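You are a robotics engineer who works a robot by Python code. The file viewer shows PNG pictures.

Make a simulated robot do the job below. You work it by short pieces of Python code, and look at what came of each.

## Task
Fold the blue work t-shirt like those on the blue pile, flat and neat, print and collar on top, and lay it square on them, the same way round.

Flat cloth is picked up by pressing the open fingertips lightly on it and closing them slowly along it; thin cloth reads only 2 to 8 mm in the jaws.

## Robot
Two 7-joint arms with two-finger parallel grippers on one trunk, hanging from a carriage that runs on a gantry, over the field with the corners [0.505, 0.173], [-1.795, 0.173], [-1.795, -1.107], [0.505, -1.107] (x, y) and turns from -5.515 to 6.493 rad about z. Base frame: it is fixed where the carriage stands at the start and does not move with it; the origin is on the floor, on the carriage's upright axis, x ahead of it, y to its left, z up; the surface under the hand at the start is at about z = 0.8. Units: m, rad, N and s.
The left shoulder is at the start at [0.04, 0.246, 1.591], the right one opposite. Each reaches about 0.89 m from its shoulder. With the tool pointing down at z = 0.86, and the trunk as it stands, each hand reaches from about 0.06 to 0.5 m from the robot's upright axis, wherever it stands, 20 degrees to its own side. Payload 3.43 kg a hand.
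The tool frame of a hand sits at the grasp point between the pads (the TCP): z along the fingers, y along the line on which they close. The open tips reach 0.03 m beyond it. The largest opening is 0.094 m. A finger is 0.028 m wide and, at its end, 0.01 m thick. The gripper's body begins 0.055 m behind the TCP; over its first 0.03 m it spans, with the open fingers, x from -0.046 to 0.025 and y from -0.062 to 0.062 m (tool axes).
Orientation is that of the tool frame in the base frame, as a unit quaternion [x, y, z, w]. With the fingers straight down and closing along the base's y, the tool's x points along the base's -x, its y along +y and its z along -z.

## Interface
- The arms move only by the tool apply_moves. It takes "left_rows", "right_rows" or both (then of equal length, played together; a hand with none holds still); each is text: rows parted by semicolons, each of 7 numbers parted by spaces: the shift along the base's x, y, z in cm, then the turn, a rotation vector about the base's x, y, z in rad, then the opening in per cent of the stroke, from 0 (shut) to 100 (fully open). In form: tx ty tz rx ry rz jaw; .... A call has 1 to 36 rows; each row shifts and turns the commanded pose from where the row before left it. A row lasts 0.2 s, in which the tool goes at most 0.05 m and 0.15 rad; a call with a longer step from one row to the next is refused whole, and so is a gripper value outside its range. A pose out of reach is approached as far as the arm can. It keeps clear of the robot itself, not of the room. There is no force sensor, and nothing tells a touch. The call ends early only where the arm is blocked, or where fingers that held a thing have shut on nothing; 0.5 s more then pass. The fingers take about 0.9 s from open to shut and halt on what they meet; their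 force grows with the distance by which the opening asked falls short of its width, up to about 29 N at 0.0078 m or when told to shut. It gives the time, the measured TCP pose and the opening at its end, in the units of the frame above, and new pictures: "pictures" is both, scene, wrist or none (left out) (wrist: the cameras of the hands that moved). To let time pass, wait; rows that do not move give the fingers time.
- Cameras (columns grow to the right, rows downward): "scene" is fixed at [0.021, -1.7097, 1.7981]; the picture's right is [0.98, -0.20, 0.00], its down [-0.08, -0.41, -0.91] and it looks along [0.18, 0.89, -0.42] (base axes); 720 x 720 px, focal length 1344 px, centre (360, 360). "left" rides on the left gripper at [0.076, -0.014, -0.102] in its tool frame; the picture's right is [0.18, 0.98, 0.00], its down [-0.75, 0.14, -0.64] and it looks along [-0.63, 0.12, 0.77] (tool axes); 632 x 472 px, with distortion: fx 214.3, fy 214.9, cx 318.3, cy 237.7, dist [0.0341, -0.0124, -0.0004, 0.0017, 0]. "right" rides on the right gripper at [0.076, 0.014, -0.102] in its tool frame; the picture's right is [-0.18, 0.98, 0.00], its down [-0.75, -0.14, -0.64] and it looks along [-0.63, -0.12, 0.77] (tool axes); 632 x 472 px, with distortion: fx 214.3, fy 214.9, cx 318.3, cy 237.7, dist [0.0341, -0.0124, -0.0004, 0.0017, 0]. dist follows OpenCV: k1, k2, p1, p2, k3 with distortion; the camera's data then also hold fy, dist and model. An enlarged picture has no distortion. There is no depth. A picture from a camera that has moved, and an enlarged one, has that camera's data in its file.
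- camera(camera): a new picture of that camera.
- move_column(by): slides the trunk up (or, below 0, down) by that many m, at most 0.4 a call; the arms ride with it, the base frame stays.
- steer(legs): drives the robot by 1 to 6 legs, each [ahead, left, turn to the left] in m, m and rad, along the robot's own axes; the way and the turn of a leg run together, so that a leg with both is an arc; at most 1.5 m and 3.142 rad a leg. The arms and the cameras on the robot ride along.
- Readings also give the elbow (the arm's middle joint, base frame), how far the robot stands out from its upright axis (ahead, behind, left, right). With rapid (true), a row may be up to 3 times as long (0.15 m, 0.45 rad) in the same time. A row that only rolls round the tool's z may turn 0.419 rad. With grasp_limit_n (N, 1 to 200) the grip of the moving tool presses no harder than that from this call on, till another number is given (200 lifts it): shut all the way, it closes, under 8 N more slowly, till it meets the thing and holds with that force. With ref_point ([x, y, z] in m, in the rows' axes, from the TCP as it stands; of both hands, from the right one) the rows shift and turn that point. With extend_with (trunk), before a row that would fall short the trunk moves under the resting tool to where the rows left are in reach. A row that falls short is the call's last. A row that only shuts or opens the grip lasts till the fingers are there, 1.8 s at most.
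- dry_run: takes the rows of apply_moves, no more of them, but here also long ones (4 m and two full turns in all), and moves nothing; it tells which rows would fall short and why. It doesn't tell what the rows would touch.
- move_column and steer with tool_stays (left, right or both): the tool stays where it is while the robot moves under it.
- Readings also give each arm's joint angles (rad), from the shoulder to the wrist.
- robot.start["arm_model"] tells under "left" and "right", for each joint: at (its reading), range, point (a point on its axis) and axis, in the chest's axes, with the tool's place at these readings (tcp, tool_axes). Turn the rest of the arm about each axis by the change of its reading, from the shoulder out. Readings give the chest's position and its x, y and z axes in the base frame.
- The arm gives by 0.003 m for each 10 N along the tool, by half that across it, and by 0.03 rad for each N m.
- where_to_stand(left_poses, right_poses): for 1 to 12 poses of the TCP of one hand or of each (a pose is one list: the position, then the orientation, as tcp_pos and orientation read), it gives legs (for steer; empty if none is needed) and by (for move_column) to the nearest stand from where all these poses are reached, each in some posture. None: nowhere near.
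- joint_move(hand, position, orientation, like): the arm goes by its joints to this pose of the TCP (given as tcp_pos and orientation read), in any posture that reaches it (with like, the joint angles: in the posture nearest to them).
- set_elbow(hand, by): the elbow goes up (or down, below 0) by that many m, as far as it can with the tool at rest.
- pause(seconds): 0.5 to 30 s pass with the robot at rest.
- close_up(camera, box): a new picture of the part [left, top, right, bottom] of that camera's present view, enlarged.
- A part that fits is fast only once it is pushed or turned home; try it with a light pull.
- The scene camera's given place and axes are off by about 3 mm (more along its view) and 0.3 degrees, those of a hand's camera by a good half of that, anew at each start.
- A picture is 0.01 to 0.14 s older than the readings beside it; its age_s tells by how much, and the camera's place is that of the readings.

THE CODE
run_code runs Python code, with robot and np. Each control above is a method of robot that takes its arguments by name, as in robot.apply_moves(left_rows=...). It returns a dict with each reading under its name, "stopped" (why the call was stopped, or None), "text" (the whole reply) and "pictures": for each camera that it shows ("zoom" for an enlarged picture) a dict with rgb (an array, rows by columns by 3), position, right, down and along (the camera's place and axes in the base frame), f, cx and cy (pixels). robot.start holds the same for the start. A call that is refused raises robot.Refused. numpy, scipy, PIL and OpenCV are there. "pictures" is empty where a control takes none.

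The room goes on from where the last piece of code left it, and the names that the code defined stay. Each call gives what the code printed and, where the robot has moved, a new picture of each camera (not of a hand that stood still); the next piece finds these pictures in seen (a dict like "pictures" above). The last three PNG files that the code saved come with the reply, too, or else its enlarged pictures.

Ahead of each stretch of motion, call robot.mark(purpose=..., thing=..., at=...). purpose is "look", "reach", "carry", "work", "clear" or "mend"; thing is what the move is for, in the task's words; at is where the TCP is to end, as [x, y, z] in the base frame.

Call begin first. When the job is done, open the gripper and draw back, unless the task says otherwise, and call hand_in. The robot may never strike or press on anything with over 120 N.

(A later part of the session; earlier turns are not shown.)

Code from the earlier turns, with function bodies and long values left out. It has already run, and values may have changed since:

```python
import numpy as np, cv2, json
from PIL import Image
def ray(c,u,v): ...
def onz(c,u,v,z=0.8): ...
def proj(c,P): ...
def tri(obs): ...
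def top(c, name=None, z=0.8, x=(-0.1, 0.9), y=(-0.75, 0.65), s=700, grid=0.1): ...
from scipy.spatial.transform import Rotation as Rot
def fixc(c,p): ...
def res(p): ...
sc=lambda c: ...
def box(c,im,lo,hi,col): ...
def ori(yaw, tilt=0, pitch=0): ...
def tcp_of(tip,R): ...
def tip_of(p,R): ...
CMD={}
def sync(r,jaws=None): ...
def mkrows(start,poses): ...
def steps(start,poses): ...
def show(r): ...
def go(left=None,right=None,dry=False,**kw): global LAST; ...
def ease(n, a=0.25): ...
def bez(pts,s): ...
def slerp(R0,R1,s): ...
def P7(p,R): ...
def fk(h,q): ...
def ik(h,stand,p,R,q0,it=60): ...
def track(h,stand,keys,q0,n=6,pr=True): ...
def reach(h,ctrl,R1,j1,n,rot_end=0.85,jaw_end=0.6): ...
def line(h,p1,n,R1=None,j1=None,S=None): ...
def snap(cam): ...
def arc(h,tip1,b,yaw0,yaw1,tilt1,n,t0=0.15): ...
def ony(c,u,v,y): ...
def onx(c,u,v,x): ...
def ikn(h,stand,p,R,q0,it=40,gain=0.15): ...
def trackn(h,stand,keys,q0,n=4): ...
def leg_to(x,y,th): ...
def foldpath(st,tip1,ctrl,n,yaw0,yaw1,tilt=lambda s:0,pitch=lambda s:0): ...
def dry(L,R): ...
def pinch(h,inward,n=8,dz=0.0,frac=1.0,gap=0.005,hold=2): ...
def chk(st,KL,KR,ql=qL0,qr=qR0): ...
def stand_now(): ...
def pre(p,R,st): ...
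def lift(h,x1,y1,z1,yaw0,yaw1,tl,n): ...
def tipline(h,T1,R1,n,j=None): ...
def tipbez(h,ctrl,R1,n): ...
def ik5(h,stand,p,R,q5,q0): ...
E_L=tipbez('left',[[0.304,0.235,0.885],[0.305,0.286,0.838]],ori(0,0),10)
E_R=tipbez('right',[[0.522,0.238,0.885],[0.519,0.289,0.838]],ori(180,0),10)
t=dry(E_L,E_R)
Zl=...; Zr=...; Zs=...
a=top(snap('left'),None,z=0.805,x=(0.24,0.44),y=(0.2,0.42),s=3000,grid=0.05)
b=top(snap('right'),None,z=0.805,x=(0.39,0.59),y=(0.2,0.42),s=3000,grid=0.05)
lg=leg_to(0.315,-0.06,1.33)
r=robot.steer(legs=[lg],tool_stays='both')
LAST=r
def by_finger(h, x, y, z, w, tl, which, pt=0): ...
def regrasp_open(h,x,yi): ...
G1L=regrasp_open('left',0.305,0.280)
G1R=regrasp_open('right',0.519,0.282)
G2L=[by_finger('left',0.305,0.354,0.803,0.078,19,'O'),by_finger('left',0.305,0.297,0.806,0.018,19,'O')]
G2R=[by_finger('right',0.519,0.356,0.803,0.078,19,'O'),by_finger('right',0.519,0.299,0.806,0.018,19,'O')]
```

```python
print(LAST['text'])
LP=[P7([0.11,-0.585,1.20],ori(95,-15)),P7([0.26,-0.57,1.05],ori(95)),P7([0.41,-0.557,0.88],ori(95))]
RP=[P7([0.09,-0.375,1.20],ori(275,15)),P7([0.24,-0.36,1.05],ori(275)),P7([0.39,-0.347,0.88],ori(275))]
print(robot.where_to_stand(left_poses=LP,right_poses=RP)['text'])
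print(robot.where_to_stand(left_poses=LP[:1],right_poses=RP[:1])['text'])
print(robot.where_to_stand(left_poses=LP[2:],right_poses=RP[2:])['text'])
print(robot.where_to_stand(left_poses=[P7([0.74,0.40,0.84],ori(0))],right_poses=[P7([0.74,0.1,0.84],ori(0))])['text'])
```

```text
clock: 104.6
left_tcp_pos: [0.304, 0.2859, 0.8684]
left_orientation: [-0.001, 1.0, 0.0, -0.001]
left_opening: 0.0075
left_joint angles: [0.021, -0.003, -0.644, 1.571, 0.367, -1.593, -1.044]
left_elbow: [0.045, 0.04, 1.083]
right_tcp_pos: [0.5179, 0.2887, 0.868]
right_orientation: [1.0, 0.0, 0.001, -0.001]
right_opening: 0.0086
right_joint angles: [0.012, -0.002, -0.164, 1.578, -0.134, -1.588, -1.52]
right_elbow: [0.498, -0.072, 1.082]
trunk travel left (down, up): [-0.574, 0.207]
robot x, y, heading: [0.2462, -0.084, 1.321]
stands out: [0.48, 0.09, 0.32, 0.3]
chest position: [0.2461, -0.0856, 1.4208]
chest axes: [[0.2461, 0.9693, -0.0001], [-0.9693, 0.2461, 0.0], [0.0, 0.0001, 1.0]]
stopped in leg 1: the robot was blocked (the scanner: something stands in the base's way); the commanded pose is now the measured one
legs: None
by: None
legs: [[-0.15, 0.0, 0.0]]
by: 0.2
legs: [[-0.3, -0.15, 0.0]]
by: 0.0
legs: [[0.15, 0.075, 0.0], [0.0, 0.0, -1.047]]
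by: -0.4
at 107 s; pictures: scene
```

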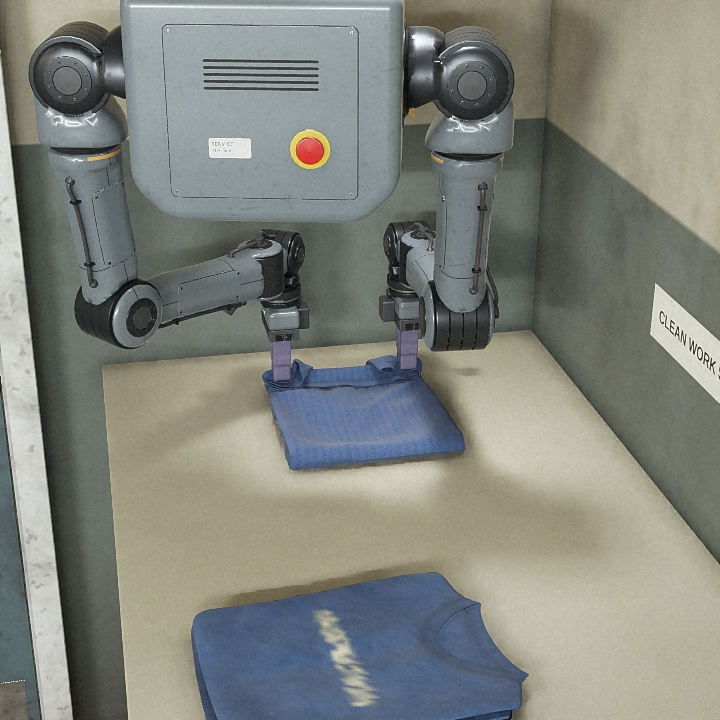

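```python
def lay_keys():
    KL=[];KR=[]
    for xm,z in((0.10,1.13),(0.2,1.03),(0.3,0.93),(0.37,0.86),(0.46,0.86)):
        ym=-0.48+(xm-0.11)*0.087
        KL.append((tcp_of([xm+0.009,ym-0.107,z],ori(95)),ori(95)));KR.append((tcp_of([xm-0.009,ym+0.107,z],ori(275)),ori(275)))
    return KL,KR
KL,KR=lay_keys()
for xb in(0.25,0.35,0.45):
    print(xb); trackn('left',(xb,-0.48+(xb-0.11)*0.087,np.radians(185),1.625),KL,[0,0.15,-0.3,1.9,0,-1.7,-1.2],n=4)
```

```text
0.25
  l [ 0.11 -0.59  1.16] e 0.000 q [-0.6   0.31 -0.52  2.35 -0.49 -1.7  -0.49] elb [ 0.4  -0.79  1.34]
  l [ 0.21 -0.58  1.06] e 0.000 q [-0.03  0.75 -1.47  2.11 -0.17 -1.36  0.09] elb [ 0.26 -0.92  1.35]
  l [ 0.31 -0.57  0.96] e 0.000 q [-1.06 -0.1  -0.37  1.71  0.47 -0.63 -1.75] elb [ 0.51 -0.65  1.44]
  l [ 0.38 -0.56  0.89] e 0.000 q [-0.98 -0.13 -0.29  1.34  0.33 -0.37 -1.64] elb [ 0.49 -0.64  1.41]
  l [ 0.47 -0.56  0.89] e 0.000 q [-1.04 -0.16 -0.23  1.17  0.28 -0.14 -1.63] elb [ 0.5  -0.63  1.43]
0.35
  l [ 0.11 -0.59  1.16] e 0.000 q [-0.39  0.13 -0.44  2.2  -0.24 -1.79 -0.89] elb [ 0.44 -0.73  1.3 ]
  l [ 0.21 -0.58  1.06] e 0.000 q [-0.42  0.48 -0.75  2.06 -0.22 -1.42 -0.49] elb [ 0.45 -0.84  1.33]
  l [ 0.31 -0.57  0.96] e 0.000 q [-0.83 -0.   -0.48  1.73  0.57 -0.88 -1.69] elb [ 0.56 -0.67  1.38]
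  l [ 0.38 -0.56  0.89] e 0.000 q [-0.84 -0.1  -0.34  1.43  0.38 -0.6  -1.64] elb [ 0.56 -0.64  1.38]
  l [ 0.47 -0.56  0.89] e 0.000 q [-0.97 -0.13 -0.29  1.35  0.34 -0.39 -1.64] elb [ 0.59 -0.63  1.41]
0.45
  l [ 0.11 -0.59  1.16] e 0.000 q [-0.14  0.02 -0.37  1.97 -0.12 -1.84 -1.09] elb [ 0.45 -0.69  1.29]
  l [ 0.21 -0.58  1.06] e 0.000 q [-0.35  0.21 -0.5   1.92 -0.18 -1.51 -0.85] elb [ 0.52 -0.75  1.3 ]
  l [ 0.31 -0.57  0.96] e 0.000 q [-0.5   0.22 -0.65  1.7   0.35 -1.15 -1.22] elb [ 0.58 -0.74  1.32]
  l [ 0.38 -0.56  0.89] e 0.000 q [-0.65 -0.05 -0.4   1.44  0.4  -0.8  -1.57] elb [ 0.61 -0.66  1.34]
  l [ 0.47 -0.56  0.89] e 0.000 q [-0.83 -0.09 -0.34  1.44  0.39 -0.62 -1.63] elb [ 0.65 -0.64  1.38]
at 107 s; pictures: none, as the robot has not moved
```

```python
CMD['left']=(CMD['left'][0],CMD['left'][1],0);CMD['right']=(CMD['right'][0],CMD['right'][1],0)
G1L=[by_finger('left',0.305,0.282,0.838,w,0,'I') for w in(0.018,0.033,0.048,0.062,0.072)]
G1R=[by_finger('right',0.519,0.284,0.838,w,0,'I') for w in(0.018,0.033,0.048,0.062,0.072)]
r=go(G1L,G1R,pictures='none')
Zr=robot.close_up(camera='right',box=[210,100,450,280])['pictures']['zoom']
Zl=robot.close_up(camera='left',box=[190,100,430,280])['pictures']['zoom']
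Zs=robot.close_up(camera='scene',box=[255,300,435,480])['pictures']['zoom']
```

```text
stopped: None clock 108.7
left [0.3056 0.3183 0.8681] err mm [0.6 0.3 0.1] rot err 0.005 open 0.0724 elbow [0.062, 0.057, 1.086] q [0.079, -0.045, -0.572, 1.489, 0.332, -1.583, -1.077]
right [0.5185 0.3205 0.8683] err mm [-0.5  0.5  0.3] rot err 0.002 open 0.0719 elbow [0.5, -0.04, 1.087] q [0.106, -0.017, -0.169, 1.47, -0.136, -1.576, -1.513]
robot [0.2462, -0.084, 1.321] chest [0.2461, -0.0854, 1.4208] out [0.51, 0.09, 0.31, 0.3]
at 109 s; pictures: scene, right, left, 205_zoom.png, 206_zoom.png, 207_zoom.png
```

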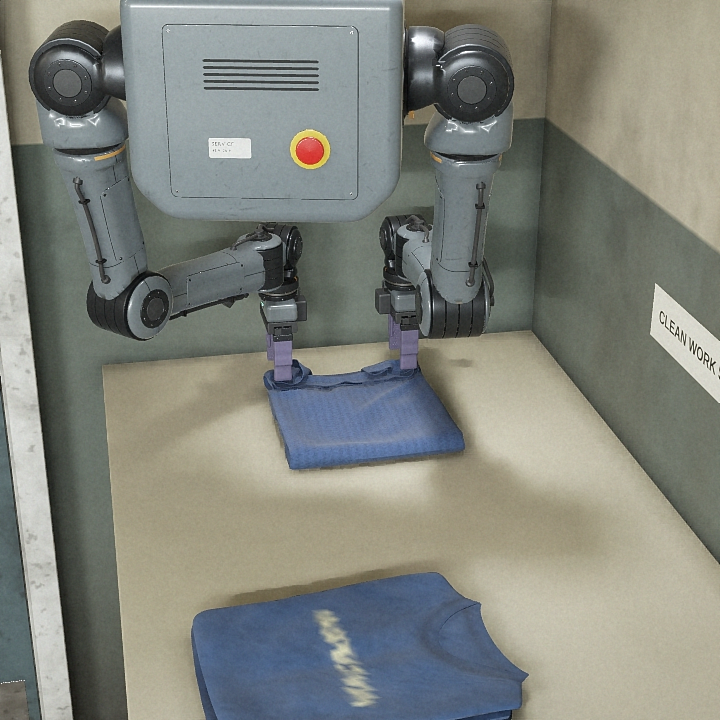

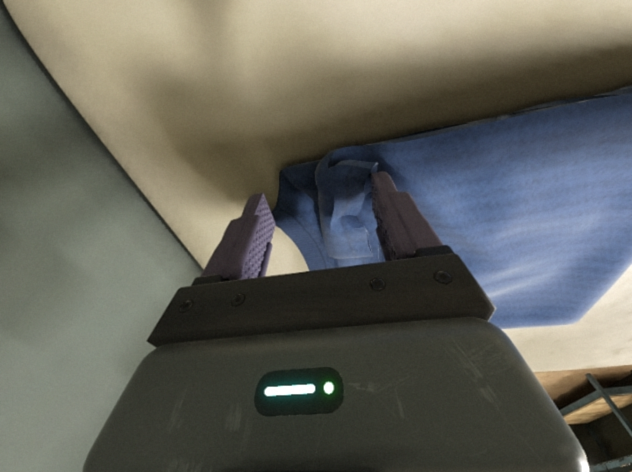

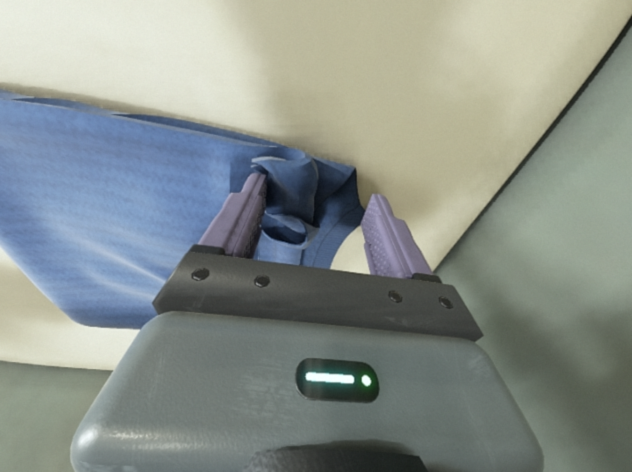

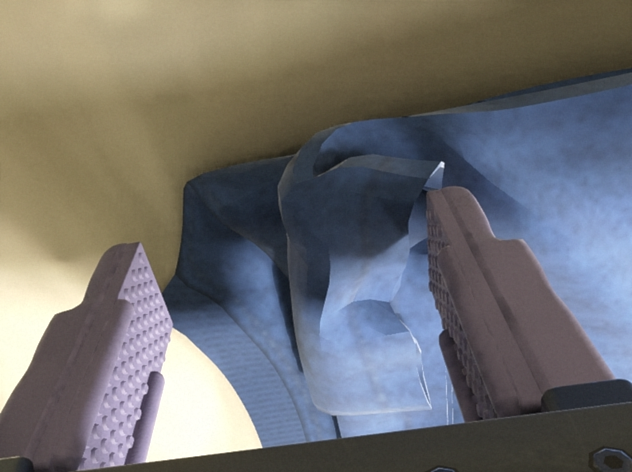

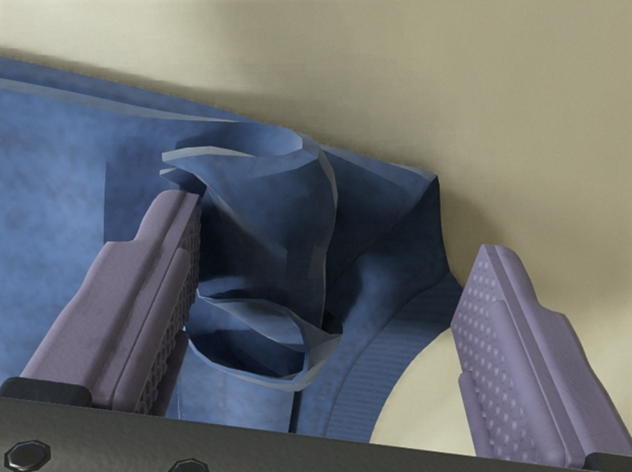

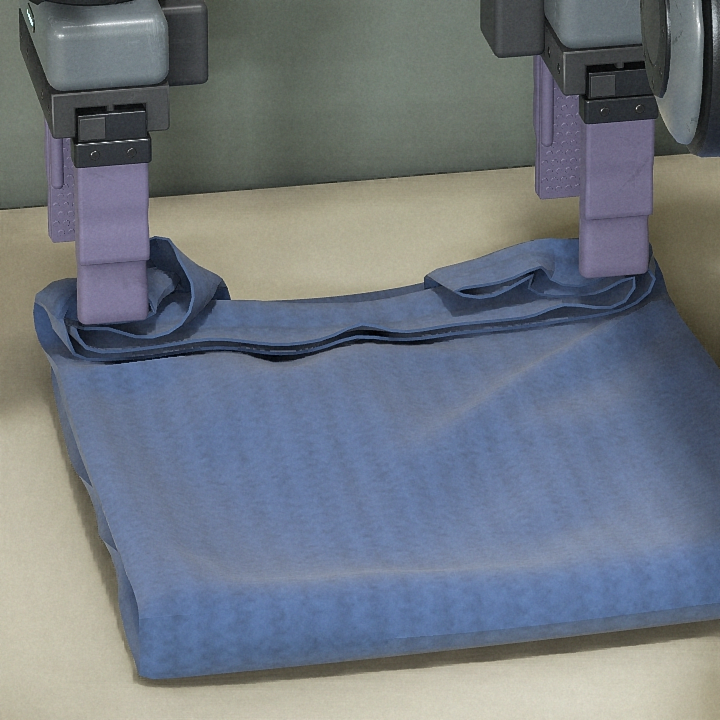

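```python
ZsA=robot.close_up(camera='scene',box=[255,330,335,410])['pictures']['zoom']
ZsB=robot.close_up(camera='scene',box=[355,320,435,400])['pictures']['zoom']
def grid_ov(Z,x,name,ys=(0.25,0.27,0.29,0.31),zs=(0.80,0.82,0.84),fix=True):
    c=sc(Z) if fix else Z; im=Z['rgb'].copy()
    for y in ys:
        pts=[tuple(int(a) for a in proj(c,[x,y,z])) for z in zs]
        for p,z in zip(pts,zs): cv2.circle(im,p,3,(255,0,0),-1)
        cv2.line(im,pts[0],pts[-1],(255,255,0),1); cv2.putText(im,'%.2f'%y,pts[0],0,0.4,(255,0,0),1)
    return im
print('tail tip R',tri([(Zr,443,162),(sc(Zs),664,282)]))
print('tail tip L',tri([(Zl,162,156),(sc(Zs),66,322)]))
print('flap corner R',tri([(Zr,430,408),(sc(Zs),428,283)]))
for uv in[(70,127),(163,147),(230,123),(300,140)]: print('L side',onx(Zl,*uv,0.279).round(3))
Image.fromarray(grid_ov(ZsA,0.28,'')).save('a.png');Image.fromarray(grid_ov(ZsB,0.545,'')).save('b.png')
```

```text
tail tip R (array([0.53827567, 0.27747161, 0.83398748]), [0.0023946532322592744, 0.002394653232259417])
tail tip L (array([0.28494129, 0.27259773, 0.84103475]), [0.0010459294185507868, 0.0010459294185507727])
flap corner R (array([0.44483002, 0.28527744, 0.83384977]), [0.0055686864502547066, 0.005568686450254495])
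L side [0.279 0.255 0.846]
L side [0.279 0.274 0.848]
L side [0.279 0.285 0.825]
L side [0.279 0.303 0.827]
at 109 s; pictures: a.png, b.png
```

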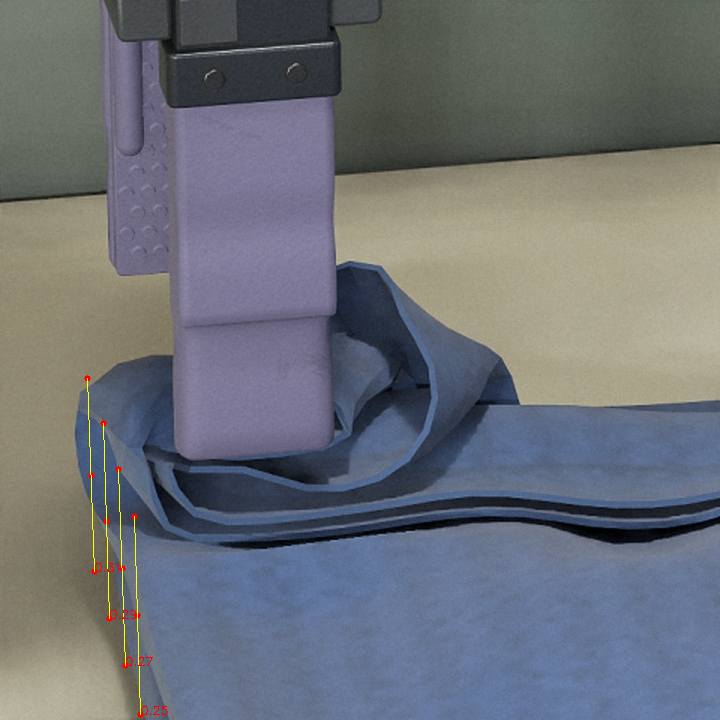

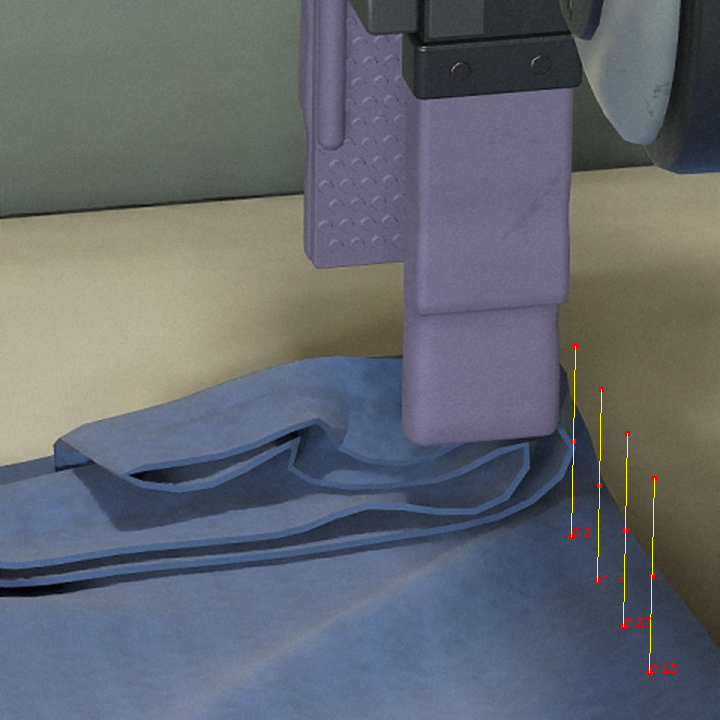

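```python
robot.mark(purpose='work',thing='roll the turned-back hem of the blue t-shirt out flat',at=[0.306,0.37,0.853])
P=[(0.273,0.840),(0.262,0.838),(0.256,0.830),(0.257,0.8225),(0.264,0.822),(0.275,0.822),(0.287,0.822),(0.298,0.822)]
HL=[by_finger('left',0.307,y,z,0.072,0,'I') for y,z in P]; HR=[by_finger('right',0.518,y+0.002,z,0.072,0,'I') for y,z in P]
r=go(HL,HR,pictures='none')
Zr=robot.close_up(camera='right',box=[210,100,450,280])['pictures']['zoom']
Zl=robot.close_up(camera='left',box=[190,100,430,280])['pictures']['zoom']
Zs=robot.close_up(camera='scene',box=[255,300,435,480])['pictures']['zoom']
```

```text
stopped: None clock 111.0
left [0.3075 0.333  0.8518] err mm [ 0.5 -1.  -0.2] rot err 0.005 open 0.0724 elbow [0.073, 0.065, 1.089] q [0.108, -0.077, -0.525, 1.395, 0.293, -1.527, -1.082]
right [0.5179 0.336  0.852 ] err mm [-0.1  0.   0. ] rot err 0.002 open 0.0719 elbow [0.504, -0.022, 1.092] q [0.162, -0.019, -0.18, 1.358, -0.143, -1.52, -1.497]
robot [0.2462, -0.084, 1.321] chest [0.2461, -0.0856, 1.4208] out [0.53, 0.09, 0.31, 0.3]
at 111 s; pictures: scene, right, left, 212_zoom.png, 213_zoom.png, 214_zoom.png
```

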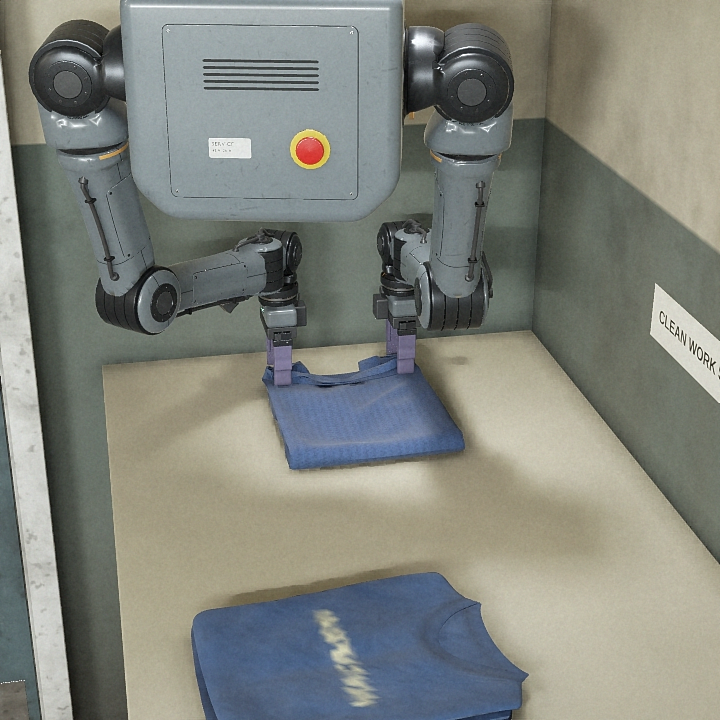

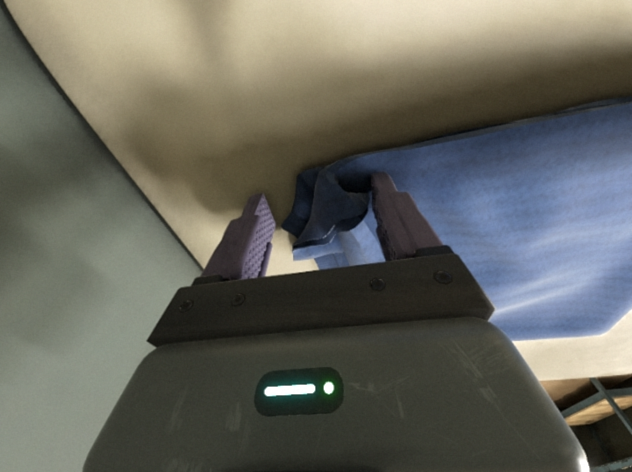

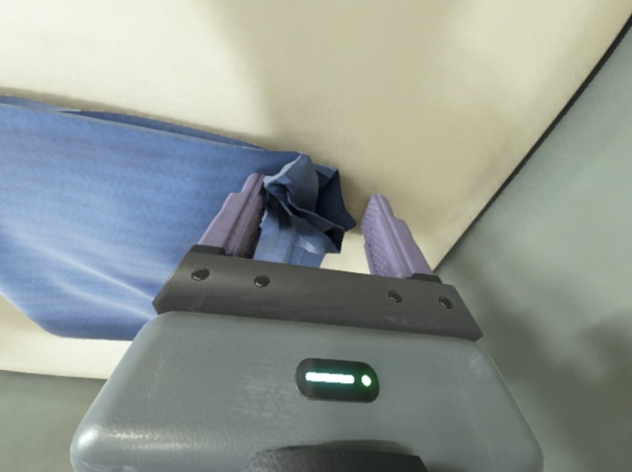

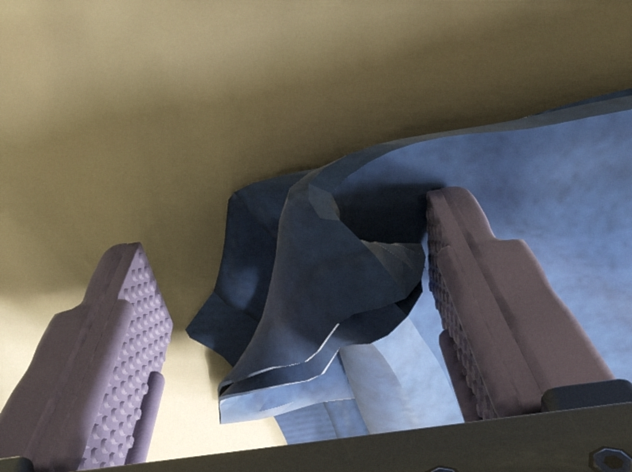

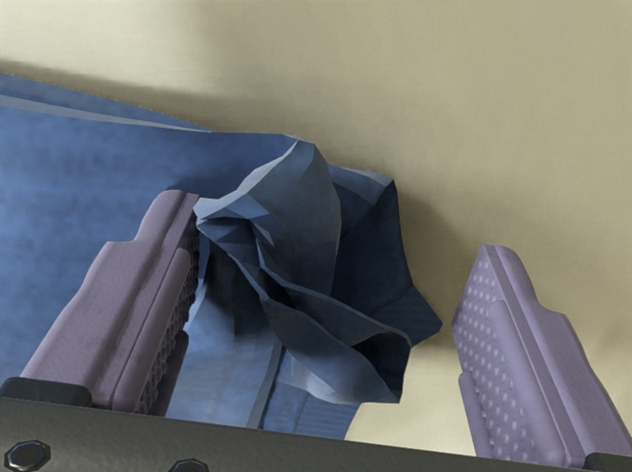

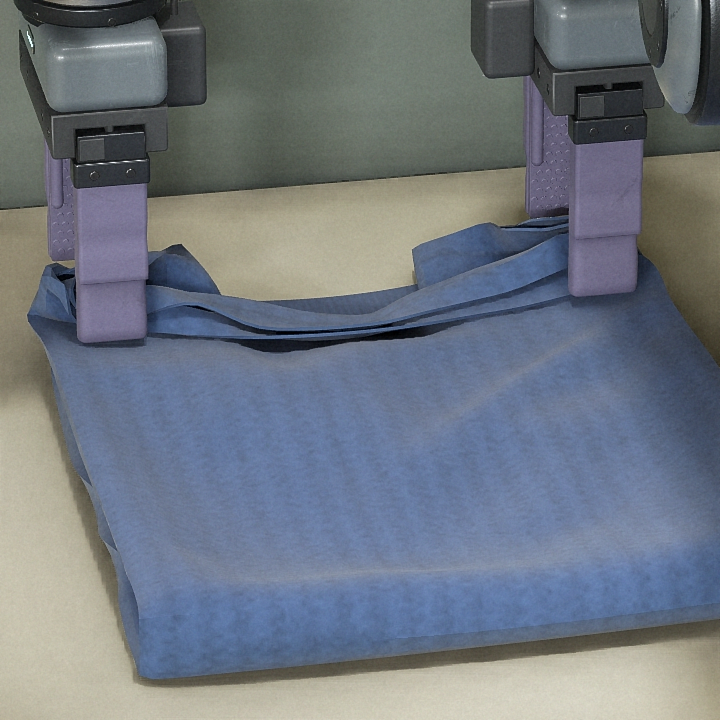

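```python
P=[(0.306,0.822),(0.317,0.822),(0.329,0.822),(0.340,0.8225),(0.349,0.824),(0.353,0.828)]
HL=[by_finger('left',0.307,y,z,0.072,0,'I') for y,z in P]; HR=[by_finger('right',0.518,y+0.002,z,0.072,0,'I') for y,z in P]
t=dry(HL,HR);print(t)
if 'every row' in t:
    r=go(HL,HR,pictures='none')
    Zr=robot.close_up(camera='right',box=[260,100,500,280])['pictures']['zoom']
    Zl=robot.close_up(camera='left',box=[140,100,380,280])['pictures']['zoom']
    Zs=robot.close_up(camera='scene',box=[255,300,435,480])['pictures']['zoom']
```

```text
every row is in reach
stopped: None clock 113.3
left [0.3074 0.3885 0.8579] err mm [ 0.4 -0.5 -0.1] rot err 0.005 open 0.0724 elbow [0.095, 0.102, 1.102] q [0.232, -0.122, -0.422, 1.248, 0.236, -1.51, -1.115]
right [0.518  0.3909 0.8575] err mm [ 0.  -0.1 -0.5] rot err 0.002 open 0.0719 elbow [0.507, 0.035, 1.112] q [0.339, -0.051, -0.187, 1.136, -0.14, -1.478, -1.487]
robot [0.2462, -0.084, 1.321] chest [0.2461, -0.0856, 1.4208] out [0.58, 0.09, 0.31, 0.31]
at 113 s; pictures: scene, right, left, 218_zoom.png, 219_zoom.png, 220_zoom.png
```

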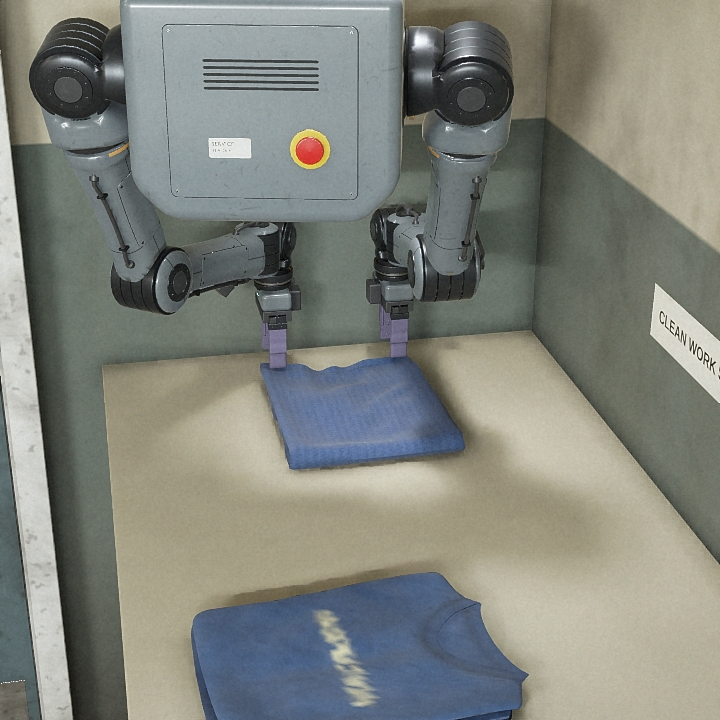

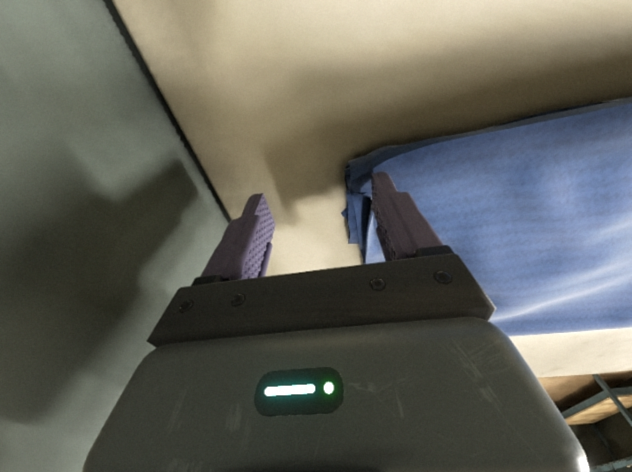

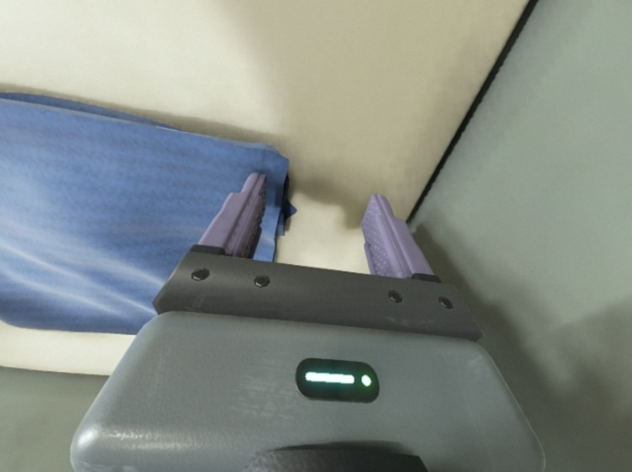

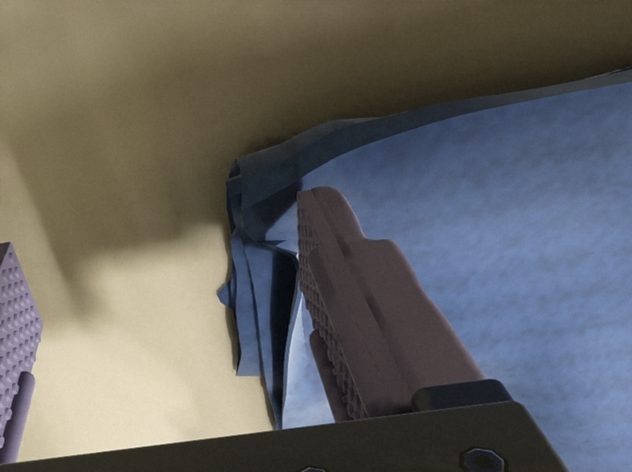

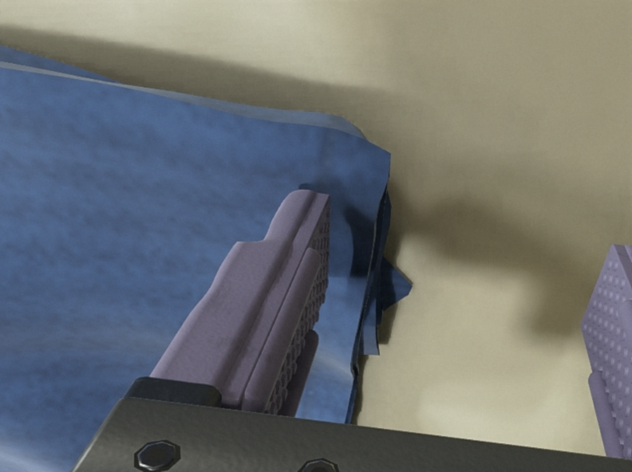

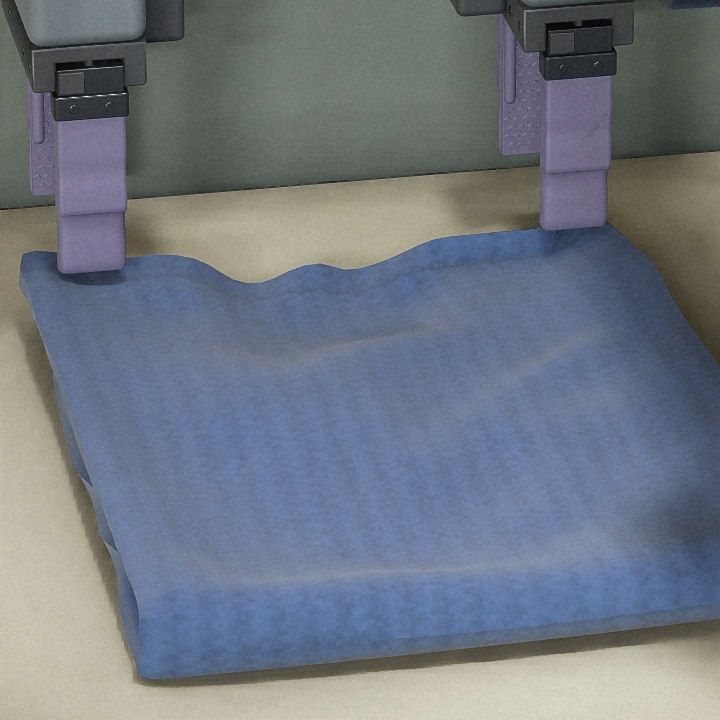

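```python
def segd(p1,q1,p2,q2):
    a=np.linspace(0,1,12)[:,None]; A=p1+(q1-p1)*a; B=p2+(q2-p2)*a
    return np.min(np.linalg.norm(A[:,None]-B[None],axis=-1))
def caps(h,st,q):
    x,y,th,z=st; B=Rot.from_euler('z',th).as_matrix(); P,Q,pts,axs=fk(h,q); W=lambda v:B@v+[x,y,z]
    sg=-1 if h=='left' else 1
    return [(W(pts[1]),W(pts[3]),0.06),(W(pts[3]),W(pts[4]),0.047),(W(pts[4]-0.015*axs[4]),W(pts[4]+0.015*axs[4]),0.05),(W(pts[5]-0.025*axs[5]),W(pts[5]+0.025*axs[5]),0.042),
            (W(pts[5]),W(P-0.08*Q[:,2]),0.04),(W(P+Q@[0,-0.045,-0.075]),W(P+Q@[0,0.045,-0.075]),0.028),(W(P+Q@[0,0,-0.12]),W(P+Q@[0.08,sg*0.014,-0.11]),0.022)]
def clear(st,ql,qr):
    return min(segd(a,b,c,d)-r1-r2 for a,b,r1 in caps('left',st,ql) for c,d,r2 in caps('right',st,qr))
def solve(h,st,p,R):
    x,y,th,z=st; sg=1 if h=='left' else -1
    sh=np.array([x,y])+Rot.from_euler('z',th).apply([0.04,sg*0.246,0])[:2]; d=np.asarray(p)[:2]-sh; az=(np.arctan2(d[1],d[0])-th+np.pi)%(2*np.pi)-np.pi
    yaw=np.arctan2(*(-R.as_matrix()[[1,0],0])); rel=(yaw-th-az+np.pi)%(2*np.pi)-np.pi
    return ikn(h,st,p,R,[0,0.1,sg*az,1.5,0,-1.5,sg*rel],it=45)
res=[]
import itertools
for xb,yb,th,z in itertools.product((0.0,0.06,0.12),(0.0,0.05,0.10),(-20,-35,-50),(1.42,1.50)):
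    st=(xb,yb,np.radians(th),z)
    ql,el,pl=solve('left',st,[0.522,0.05,0.842],ori(-179.9)); qr,er,pr=solve('right',st,[0.308,0.05,0.842],ori(0))
    if max(el,er)<1e-3: res.append((round(clear(st,ql,qr),3),(xb,yb,th,z),'Lsh y %.2f elb'%pl[1][1],pl[3].round(2).tolist(),ql[[1,4,6]].round(2).tolist(),qr[[0,1,2,4]].round(2).tolist()))
for r_ in sorted(res,reverse=True)[:30]: print(r_)
```

```text
(np.float64(0.067), (0.12, 0.1, -35, 1.5), 'Lsh y 0.28 elb', [0.28, 0.29, 1.16], [0.03, -0.04, -2.31], [-0.06, 0.06, -1.13, 0.12])
(np.float64(0.067), (0.12, 0.1, -50, 1.5), 'Lsh y 0.23 elb', [0.29, 0.29, 1.17], [-0.0, -0.09, -2.27], [-0.02, -0.03, -1.23, 0.12])
(np.float64(0.066), (0.12, 0.1, -20, 1.5), 'Lsh y 0.32 elb', [0.28, 0.28, 1.16], [-0.02, -0.01, -2.37], [-0.13, 0.14, -1.01, 0.13])
(np.float64(0.064), (0.12, 0.1, -35, 1.42), 'Lsh y 0.28 elb', [0.27, 0.3, 1.08], [0.04, -0.04, -2.32], [-0.05, 0.12, -1.1, -0.2])
(np.float64(0.063), (0.12, 0.1, -20, 1.42), 'Lsh y 0.32 elb', [0.26, 0.3, 1.08], [0.01, -0.08, -2.31], [-0.12, 0.21, -0.99, -0.2])
(np.float64(0.054), (0.12, 0.05, -35, 1.5), 'Lsh y 0.23 elb', [0.26, 0.26, 1.16], [0.03, -0.05, -2.41], [-0.03, -0.02, -1.24, 0.12])
(np.float64(0.054), (0.12, 0.05, -50, 1.5), 'Lsh y 0.18 elb', [0.26, 0.25, 1.18], [-0.05, -0.15, -2.36], [-0.02, -0.1, -1.35, 0.14])
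(np.float64(0.054), (0.06, 0.1, -20, 1.5), 'Lsh y 0.32 elb', [0.26, 0.26, 1.17], [-0.06, -0.02, -2.45], [-0.05, 0.03, -0.92, 0.07])
(np.float64(0.053), (0.12, 0.1, -50, 1.42), 'Lsh y 0.23 elb', [0.26, 0.3, 1.09], [-0.04, 0.02, -2.4], [-0.0, 0.04, -1.22, -0.2])
(np.float64(0.053), (0.12, 0.05, -20, 1.5), 'Lsh y 0.27 elb', [0.26, 0.26, 1.16], [0.02, -0.02, -2.46], [-0.07, 0.07, -1.14, 0.12])
(np.float64(0.051), (0.06, 0.1, -35, 1.5), 'Lsh y 0.28 elb', [0.26, 0.26, 1.16], [0.01, -0.05, -2.41], [0.02, -0.09, -1.05, 0.08])
(np.float64(0.051), (0.0, 0.1, -20, 1.5), 'Lsh y 0.32 elb', [0.26, 0.23, 1.2], [-0.09, -0.02, -2.52], [0.06, -0.09, -0.84, 0.05])
(np.float64(0.045), (0.12, 0.05, -20, 1.42), 'Lsh y 0.27 elb', [0.24, 0.27, 1.08], [0.03, -0.06, -2.43], [-0.06, 0.14, -1.12, -0.21])
(np.float64(0.045), (0.06, 0.1, -20, 1.42), 'Lsh y 0.32 elb', [0.24, 0.27, 1.09], [-0.04, -0.06, -2.42], [-0.06, 0.09, -0.9, -0.17])
(np.float64(0.045), (0.06, 0.1, -50, 1.5), 'Lsh y 0.23 elb', [0.25, 0.26, 1.16], [-0.02, -0.1, -2.4], [0.05, -0.21, -1.17, 0.11])
(np.float64(0.044), (0.12, 0.05, -35, 1.42), 'Lsh y 0.23 elb', [0.24, 0.27, 1.09], [0.02, -0.01, -2.46], [-0.01, 0.05, -1.23, -0.21])
(np.float64(0.041), (0.06, 0.05, -20, 1.5), 'Lsh y 0.27 elb', [0.24, 0.23, 1.17], [-0.01, -0.03, -2.53], [0.0, -0.05, -1.03, 0.08])
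(np.float64(0.04), (0.06, 0.1, -35, 1.42), 'Lsh y 0.28 elb', [0.24, 0.27, 1.08], [0.0, -0.02, -2.45], [0.02, -0.01, -1.04, -0.16])
(np.float64(0.039), (0.12, 0.0, -50, 1.5), 'Lsh y 0.13 elb', [0.24, 0.21, 1.18], [-0.11, -0.22, -2.44], [-0.03, -0.18, -1.44, 0.17])
(np.float64(0.039), (0.0, 0.1, -35, 1.5), 'Lsh y 0.28 elb', [0.24, 0.24, 1.17], [0.02, -0.06, -2.49], [0.13, -0.24, -0.97, 0.08])
(np.float64(0.038), (0.12, 0.0, -20, 1.5), 'Lsh y 0.22 elb', [0.23, 0.23, 1.16], [0.03, -0.03, -2.56], [-0.02, -0.03, -1.23, 0.12])
(np.float64(0.038), (0.12, 0.0, -35, 1.5), 'Lsh y 0.18 elb', [0.23, 0.22, 1.17], [0.0, -0.09, -2.52], [-0.01, -0.12, -1.34, 0.14])
(np.float64(0.036), (0.06, 0.05, -35, 1.5), 'Lsh y 0.23 elb', [0.24, 0.23, 1.16], [0.01, -0.07, -2.51], [0.04, -0.16, -1.15, 0.1])
(np.float64(0.036), (0.0, 0.05, -20, 1.5), 'Lsh y 0.27 elb', [0.23, 0.21, 1.18], [-0.03, -0.04, -2.6], [0.1, -0.17, -0.93, 0.07])
(np.float64(0.03), (0.0, 0.1, -20, 1.42), 'Lsh y 0.32 elb', [0.23, 0.25, 1.1], [-0.06, -0.05, -2.5], [0.04, -0.03, -0.83, -0.13])
(np.float64(0.029), (0.12, 0.05, -50, 1.42), 'Lsh y 0.18 elb', [0.23, 0.25, 1.1], [-0.13, 0.03, -2.57], [0.02, -0.02, -1.34, -0.2])
(np.float64(0.029), (0.06, 0.05, -50, 1.5), 'Lsh y 0.18 elb', [0.23, 0.22, 1.17], [-0.06, -0.14, -2.51], [0.04, -0.28, -1.27, 0.14])
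(np.float64(0.027), (0.06, 0.05, -20, 1.42), 'Lsh y 0.27 elb', [0.22, 0.24, 1.08], [-0.01, -0.05, -2.53], [-0.0, 0.02, -1.02, -0.17])
(np.float64(0.026), (0.06, 0.0, -20, 1.5), 'Lsh y 0.22 elb', [0.22, 0.2, 1.16], [0.01, -0.05, -2.63], [0.04, -0.15, -1.12, 0.1])
(np.float64(0.025), (0.06, 0.1, -50, 1.42), 'Lsh y 0.23 elb', [0.23, 0.26, 1.08], [-0.06, 0.04, -2.55], [0.06, -0.12, -1.18, -0.15])
at 113 s; pictures: none, as the robot has not moved
```

```python
ST=(0.13,0.04,np.radians(-20))
pl,Rl=pre([0.522,0.048,0.90],ori(-180),ST); pr,Rr_=pre([0.308,0.048,0.90],ori(0),ST); print(pl,pr)
CMD['left']=(CMD['left'][0],CMD['left'][1],76.6);CMD['right']=(CMD['right'][0],CMD['right'][1],76.6)
A_L=reach('left',[[0.305,0.385,0.90],pl+[0.03,0.02,0.005],pl],Rl,58,14,rot_end=1.0); 
A_R=reach('right',[[0.515,0.385,0.905],pr+[0.14,0.06,0.01],pr],Rr_,58,14,rot_end=1.0)
t=dry(A_L,A_R);print(t,steps(CMD['left'],A_L),steps(CMD['right'],A_R))
x,y,h=stand_now(); st=(x,y,h,1.4208); ql=LAST['left_joint angles'];qr=LAST['right_joint angles']
for (p,R,_),(p2,R2,_) in zip(A_L,A_R):
    ql,e1,a=ikn('left',st,p,R,ql,it=15);qr,e2,b=ikn('right',st,p2,R2,qr,it=15)
    print(p.round(2),p2.round(2),'clear %.3f'%clear(st,ql,qr),b[3].round(2),round(ql[6],2), 'ymax %.3f'%max(max(c[1],d[1])+r for hh,qq in(('left',ql),('right',qr)) for c,d,r in caps(hh,st,qq)))
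```

```text
[0.19883981 0.30362291 0.9       ] [0.22029467 0.09070112 0.9       ]
every row is in reach (np.float64(0.0165), 0.12) (np.float64(0.0503), 0.12)
[0.31 0.39 0.86] [0.52 0.39 0.86] clear 0.081 [0.51 0.03 1.11] -1.09 ymax 0.463
[0.31 0.39 0.87] [0.52 0.39 0.87] clear 0.081 [0.5  0.03 1.11] -1.11 ymax 0.460
[0.3  0.38 0.87] [0.51 0.38 0.88] clear 0.078 [0.5  0.02 1.1 ] -1.17 ymax 0.456
[0.3  0.38 0.88] [0.49 0.36 0.88] clear 0.071 [ 0.49 -0.01  1.1 ] -1.23 ymax 0.448
[0.29 0.37 0.89] [0.47 0.33 0.89] clear 0.063 [ 0.49 -0.03  1.09] -1.31 ymax 0.438
[0.28 0.36 0.89] [0.45 0.3  0.9 ] clear 0.056 [ 0.49 -0.06  1.08] -1.41 ymax 0.427
[0.26 0.35 0.9 ] [0.42 0.26 0.9 ] clear 0.054 [ 0.5  -0.09  1.08] -1.51 ymax 0.418
[0.25 0.34 0.9 ] [0.39 0.22 0.9 ] clear 0.059 [ 0.5  -0.12  1.08] -1.63 ymax 0.415
[0.24 0.33 0.9 ] [0.35 0.19 0.9 ] clear 0.071 [ 0.51 -0.14  1.08] -1.75 ymax 0.413
[0.23 0.32 0.9 ] [0.32 0.15 0.9 ] clear 0.082 [ 0.52 -0.14  1.08] -1.88 ymax 0.409
[0.21 0.31 0.9 ] [0.28 0.12 0.9 ] clear 0.071 [ 0.53 -0.14  1.08] -2.01 ymax 0.406
[0.21 0.31 0.9 ] [0.25 0.1  0.9 ] clear 0.059 [ 0.52 -0.13  1.08] -2.14 ymax 0.405
[0.2 0.3 0.9] [0.23 0.09 0.9 ] clear 0.050 [ 0.51 -0.13  1.08] -2.25 ymax 0.404
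[0.2 0.3 0.9] [0.22 0.09 0.9 ] clear 0.046 [ 0.51 -0.13  1.08] -2.31 ymax 0.404
at 113 s; pictures: scene
```

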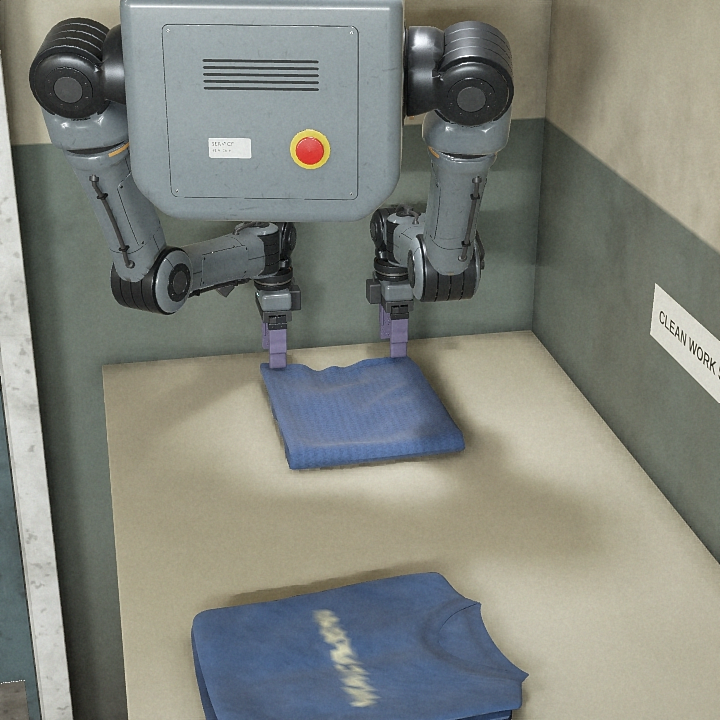

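```python
A_L=reach('left',[[0.307,0.389,0.925],pl+[0.03,0.02,0.005],pl],Rl,58,15,rot_end=1.0)
A_R=reach('right',[[0.518,0.391,0.93],pr+[0.14,0.06,0.005],pr],Rr_,58,15,rot_end=1.0)
t=dry(A_L,A_R);print(t,steps(CMD['left'],A_L),steps(CMD['right'],A_R))
def legs_through(stands):
    global LAST
    keep=LAST; out=[]
    for x,y,th in stands:
        out.append(leg_to(x,y,th))
        LAST={'chest position':[x,y,0],'chest axes':[[np.cos(th),np.sin(th),0]],'robot x, y, heading':[x,y,th]}
    LAST=keep; return out
if 'every row' in t and steps(CMD['right'],A_R)[0]<0.05:
    robot.mark(purpose='reach',thing='the two corners at the fold end of the folded blue t-shirt',at=[0.522,0.048,0.842])
    r=go(A_L,A_R,pictures='wrist'); PW3=r['pictures']
    lg=legs_through([(0.17,-0.07,np.radians(28)),ST]); print(lg)
    r=robot.steer(legs=lg); LAST=r; sync(r); show(r)
```

```text
every row is in reach (np.float64(0.0156), 0.112) (np.float64(0.0476), 0.112)
stopped: None clock 116.8
left [0.1984 0.3037 0.9005] err mm [-0.4  0.1  0.5] rot err 0.003 open 0.0535 elbow [0.025, -0.009, 1.081] q [-0.15, -0.023, -0.176, 1.824, -0.408, -1.691, -2.213]
right [0.2201 0.0912 0.8995] err mm [-0.2  0.5 -0.5] rot err 0.004 open 0.0561 elbow [0.518, -0.084, 1.082] q [0.07, 0.143, -1.433, 1.803, 0.719, -1.709, 0.37]
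robot [0.2462, -0.084, 1.321] chest [0.2461, -0.0855, 1.4206] out [0.46, 0.09, 0.3, 0.32]
[[-0.035814512418548494, 0.07148707706744764, -0.8334633741844719], [-0.03319149810076862, 0.11588145175576128, -0.8377580409572782]]
stopped: None clock 121.5
left [0.5199 0.0517 0.9002] err mm [0. 0. 0.] rot err 0.0 open 0.0535 elbow [0.225, 0.253, 1.081] q [-0.15, -0.023, -0.176, 1.824, -0.408, -1.691, -2.213]
right [0.3062 0.0492 0.8994] err mm [0. 0. 0.] rot err 0.0 open 0.0561 elbow [0.104, -0.232, 1.082] q [0.068, 0.143, -1.431, 1.803, 0.719, -1.709, 0.368]
robot [0.1318, 0.0353, -0.343] chest [0.1281, 0.0397, 1.4206] out [0.46, 0.09, 0.3, 0.32]
at 122 s; pictures: scene, right, left
```

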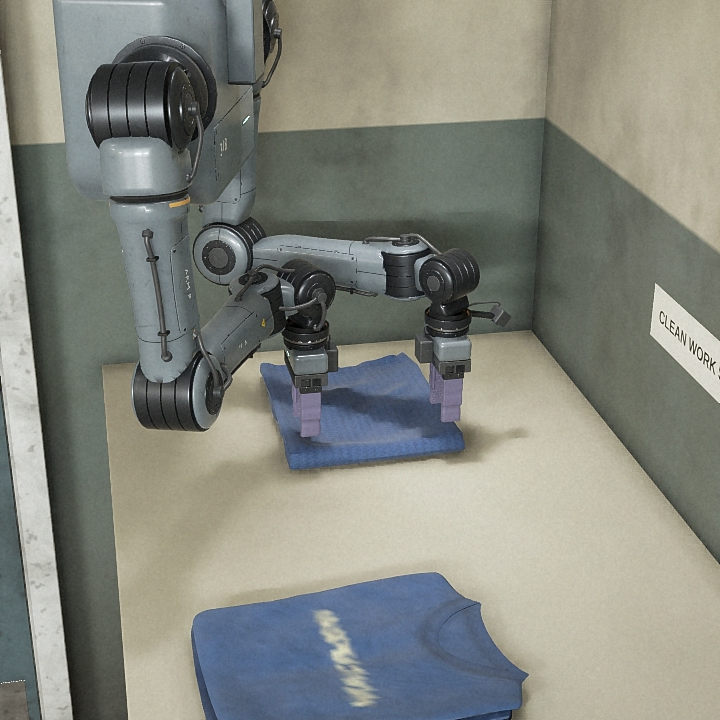

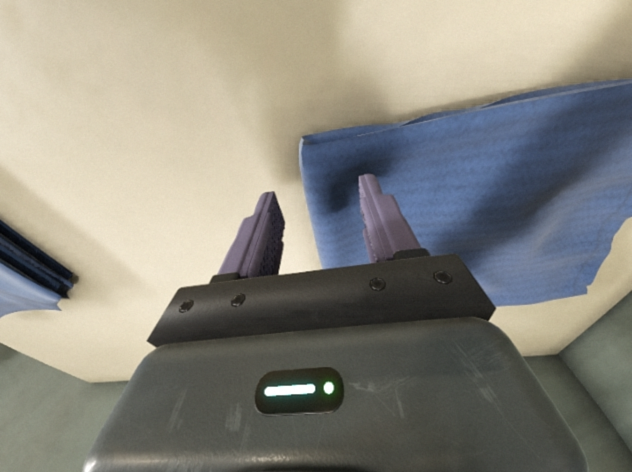

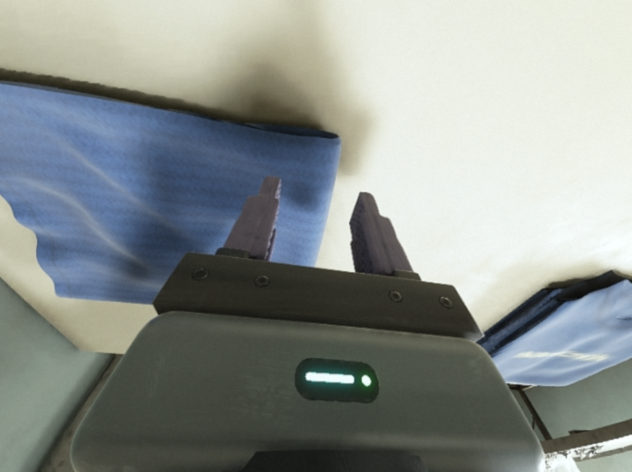

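```python
a=top(seen['right'],None,z=0.815,x=(0.24,0.58),y=(-0.05,0.42),s=1700,grid=0.05)
b=top(seen['left'],None,z=0.815,x=(0.24,0.58),y=(-0.05,0.42),s=1700,grid=0.05)
Image.fromarray(np.hstack([a,b])).save('t1.png')
Zs=robot.close_up(camera='scene',box=[255,320,475,540])['pictures']['zoom'];Image.fromarray(Zs['rgb']).save('b.png')
print(robot.dry_run(left_rows='0 0 -5.8 0 0 0 58; 0 2.2 0 0 0 0 0',right_rows='0 0 -5.8 0 0 0 58; 0 2.2 0 0 0 0 0')['text'])
```

```text
every row is in reach
at 122 s; pictures: scene, t1.png, b.png
```

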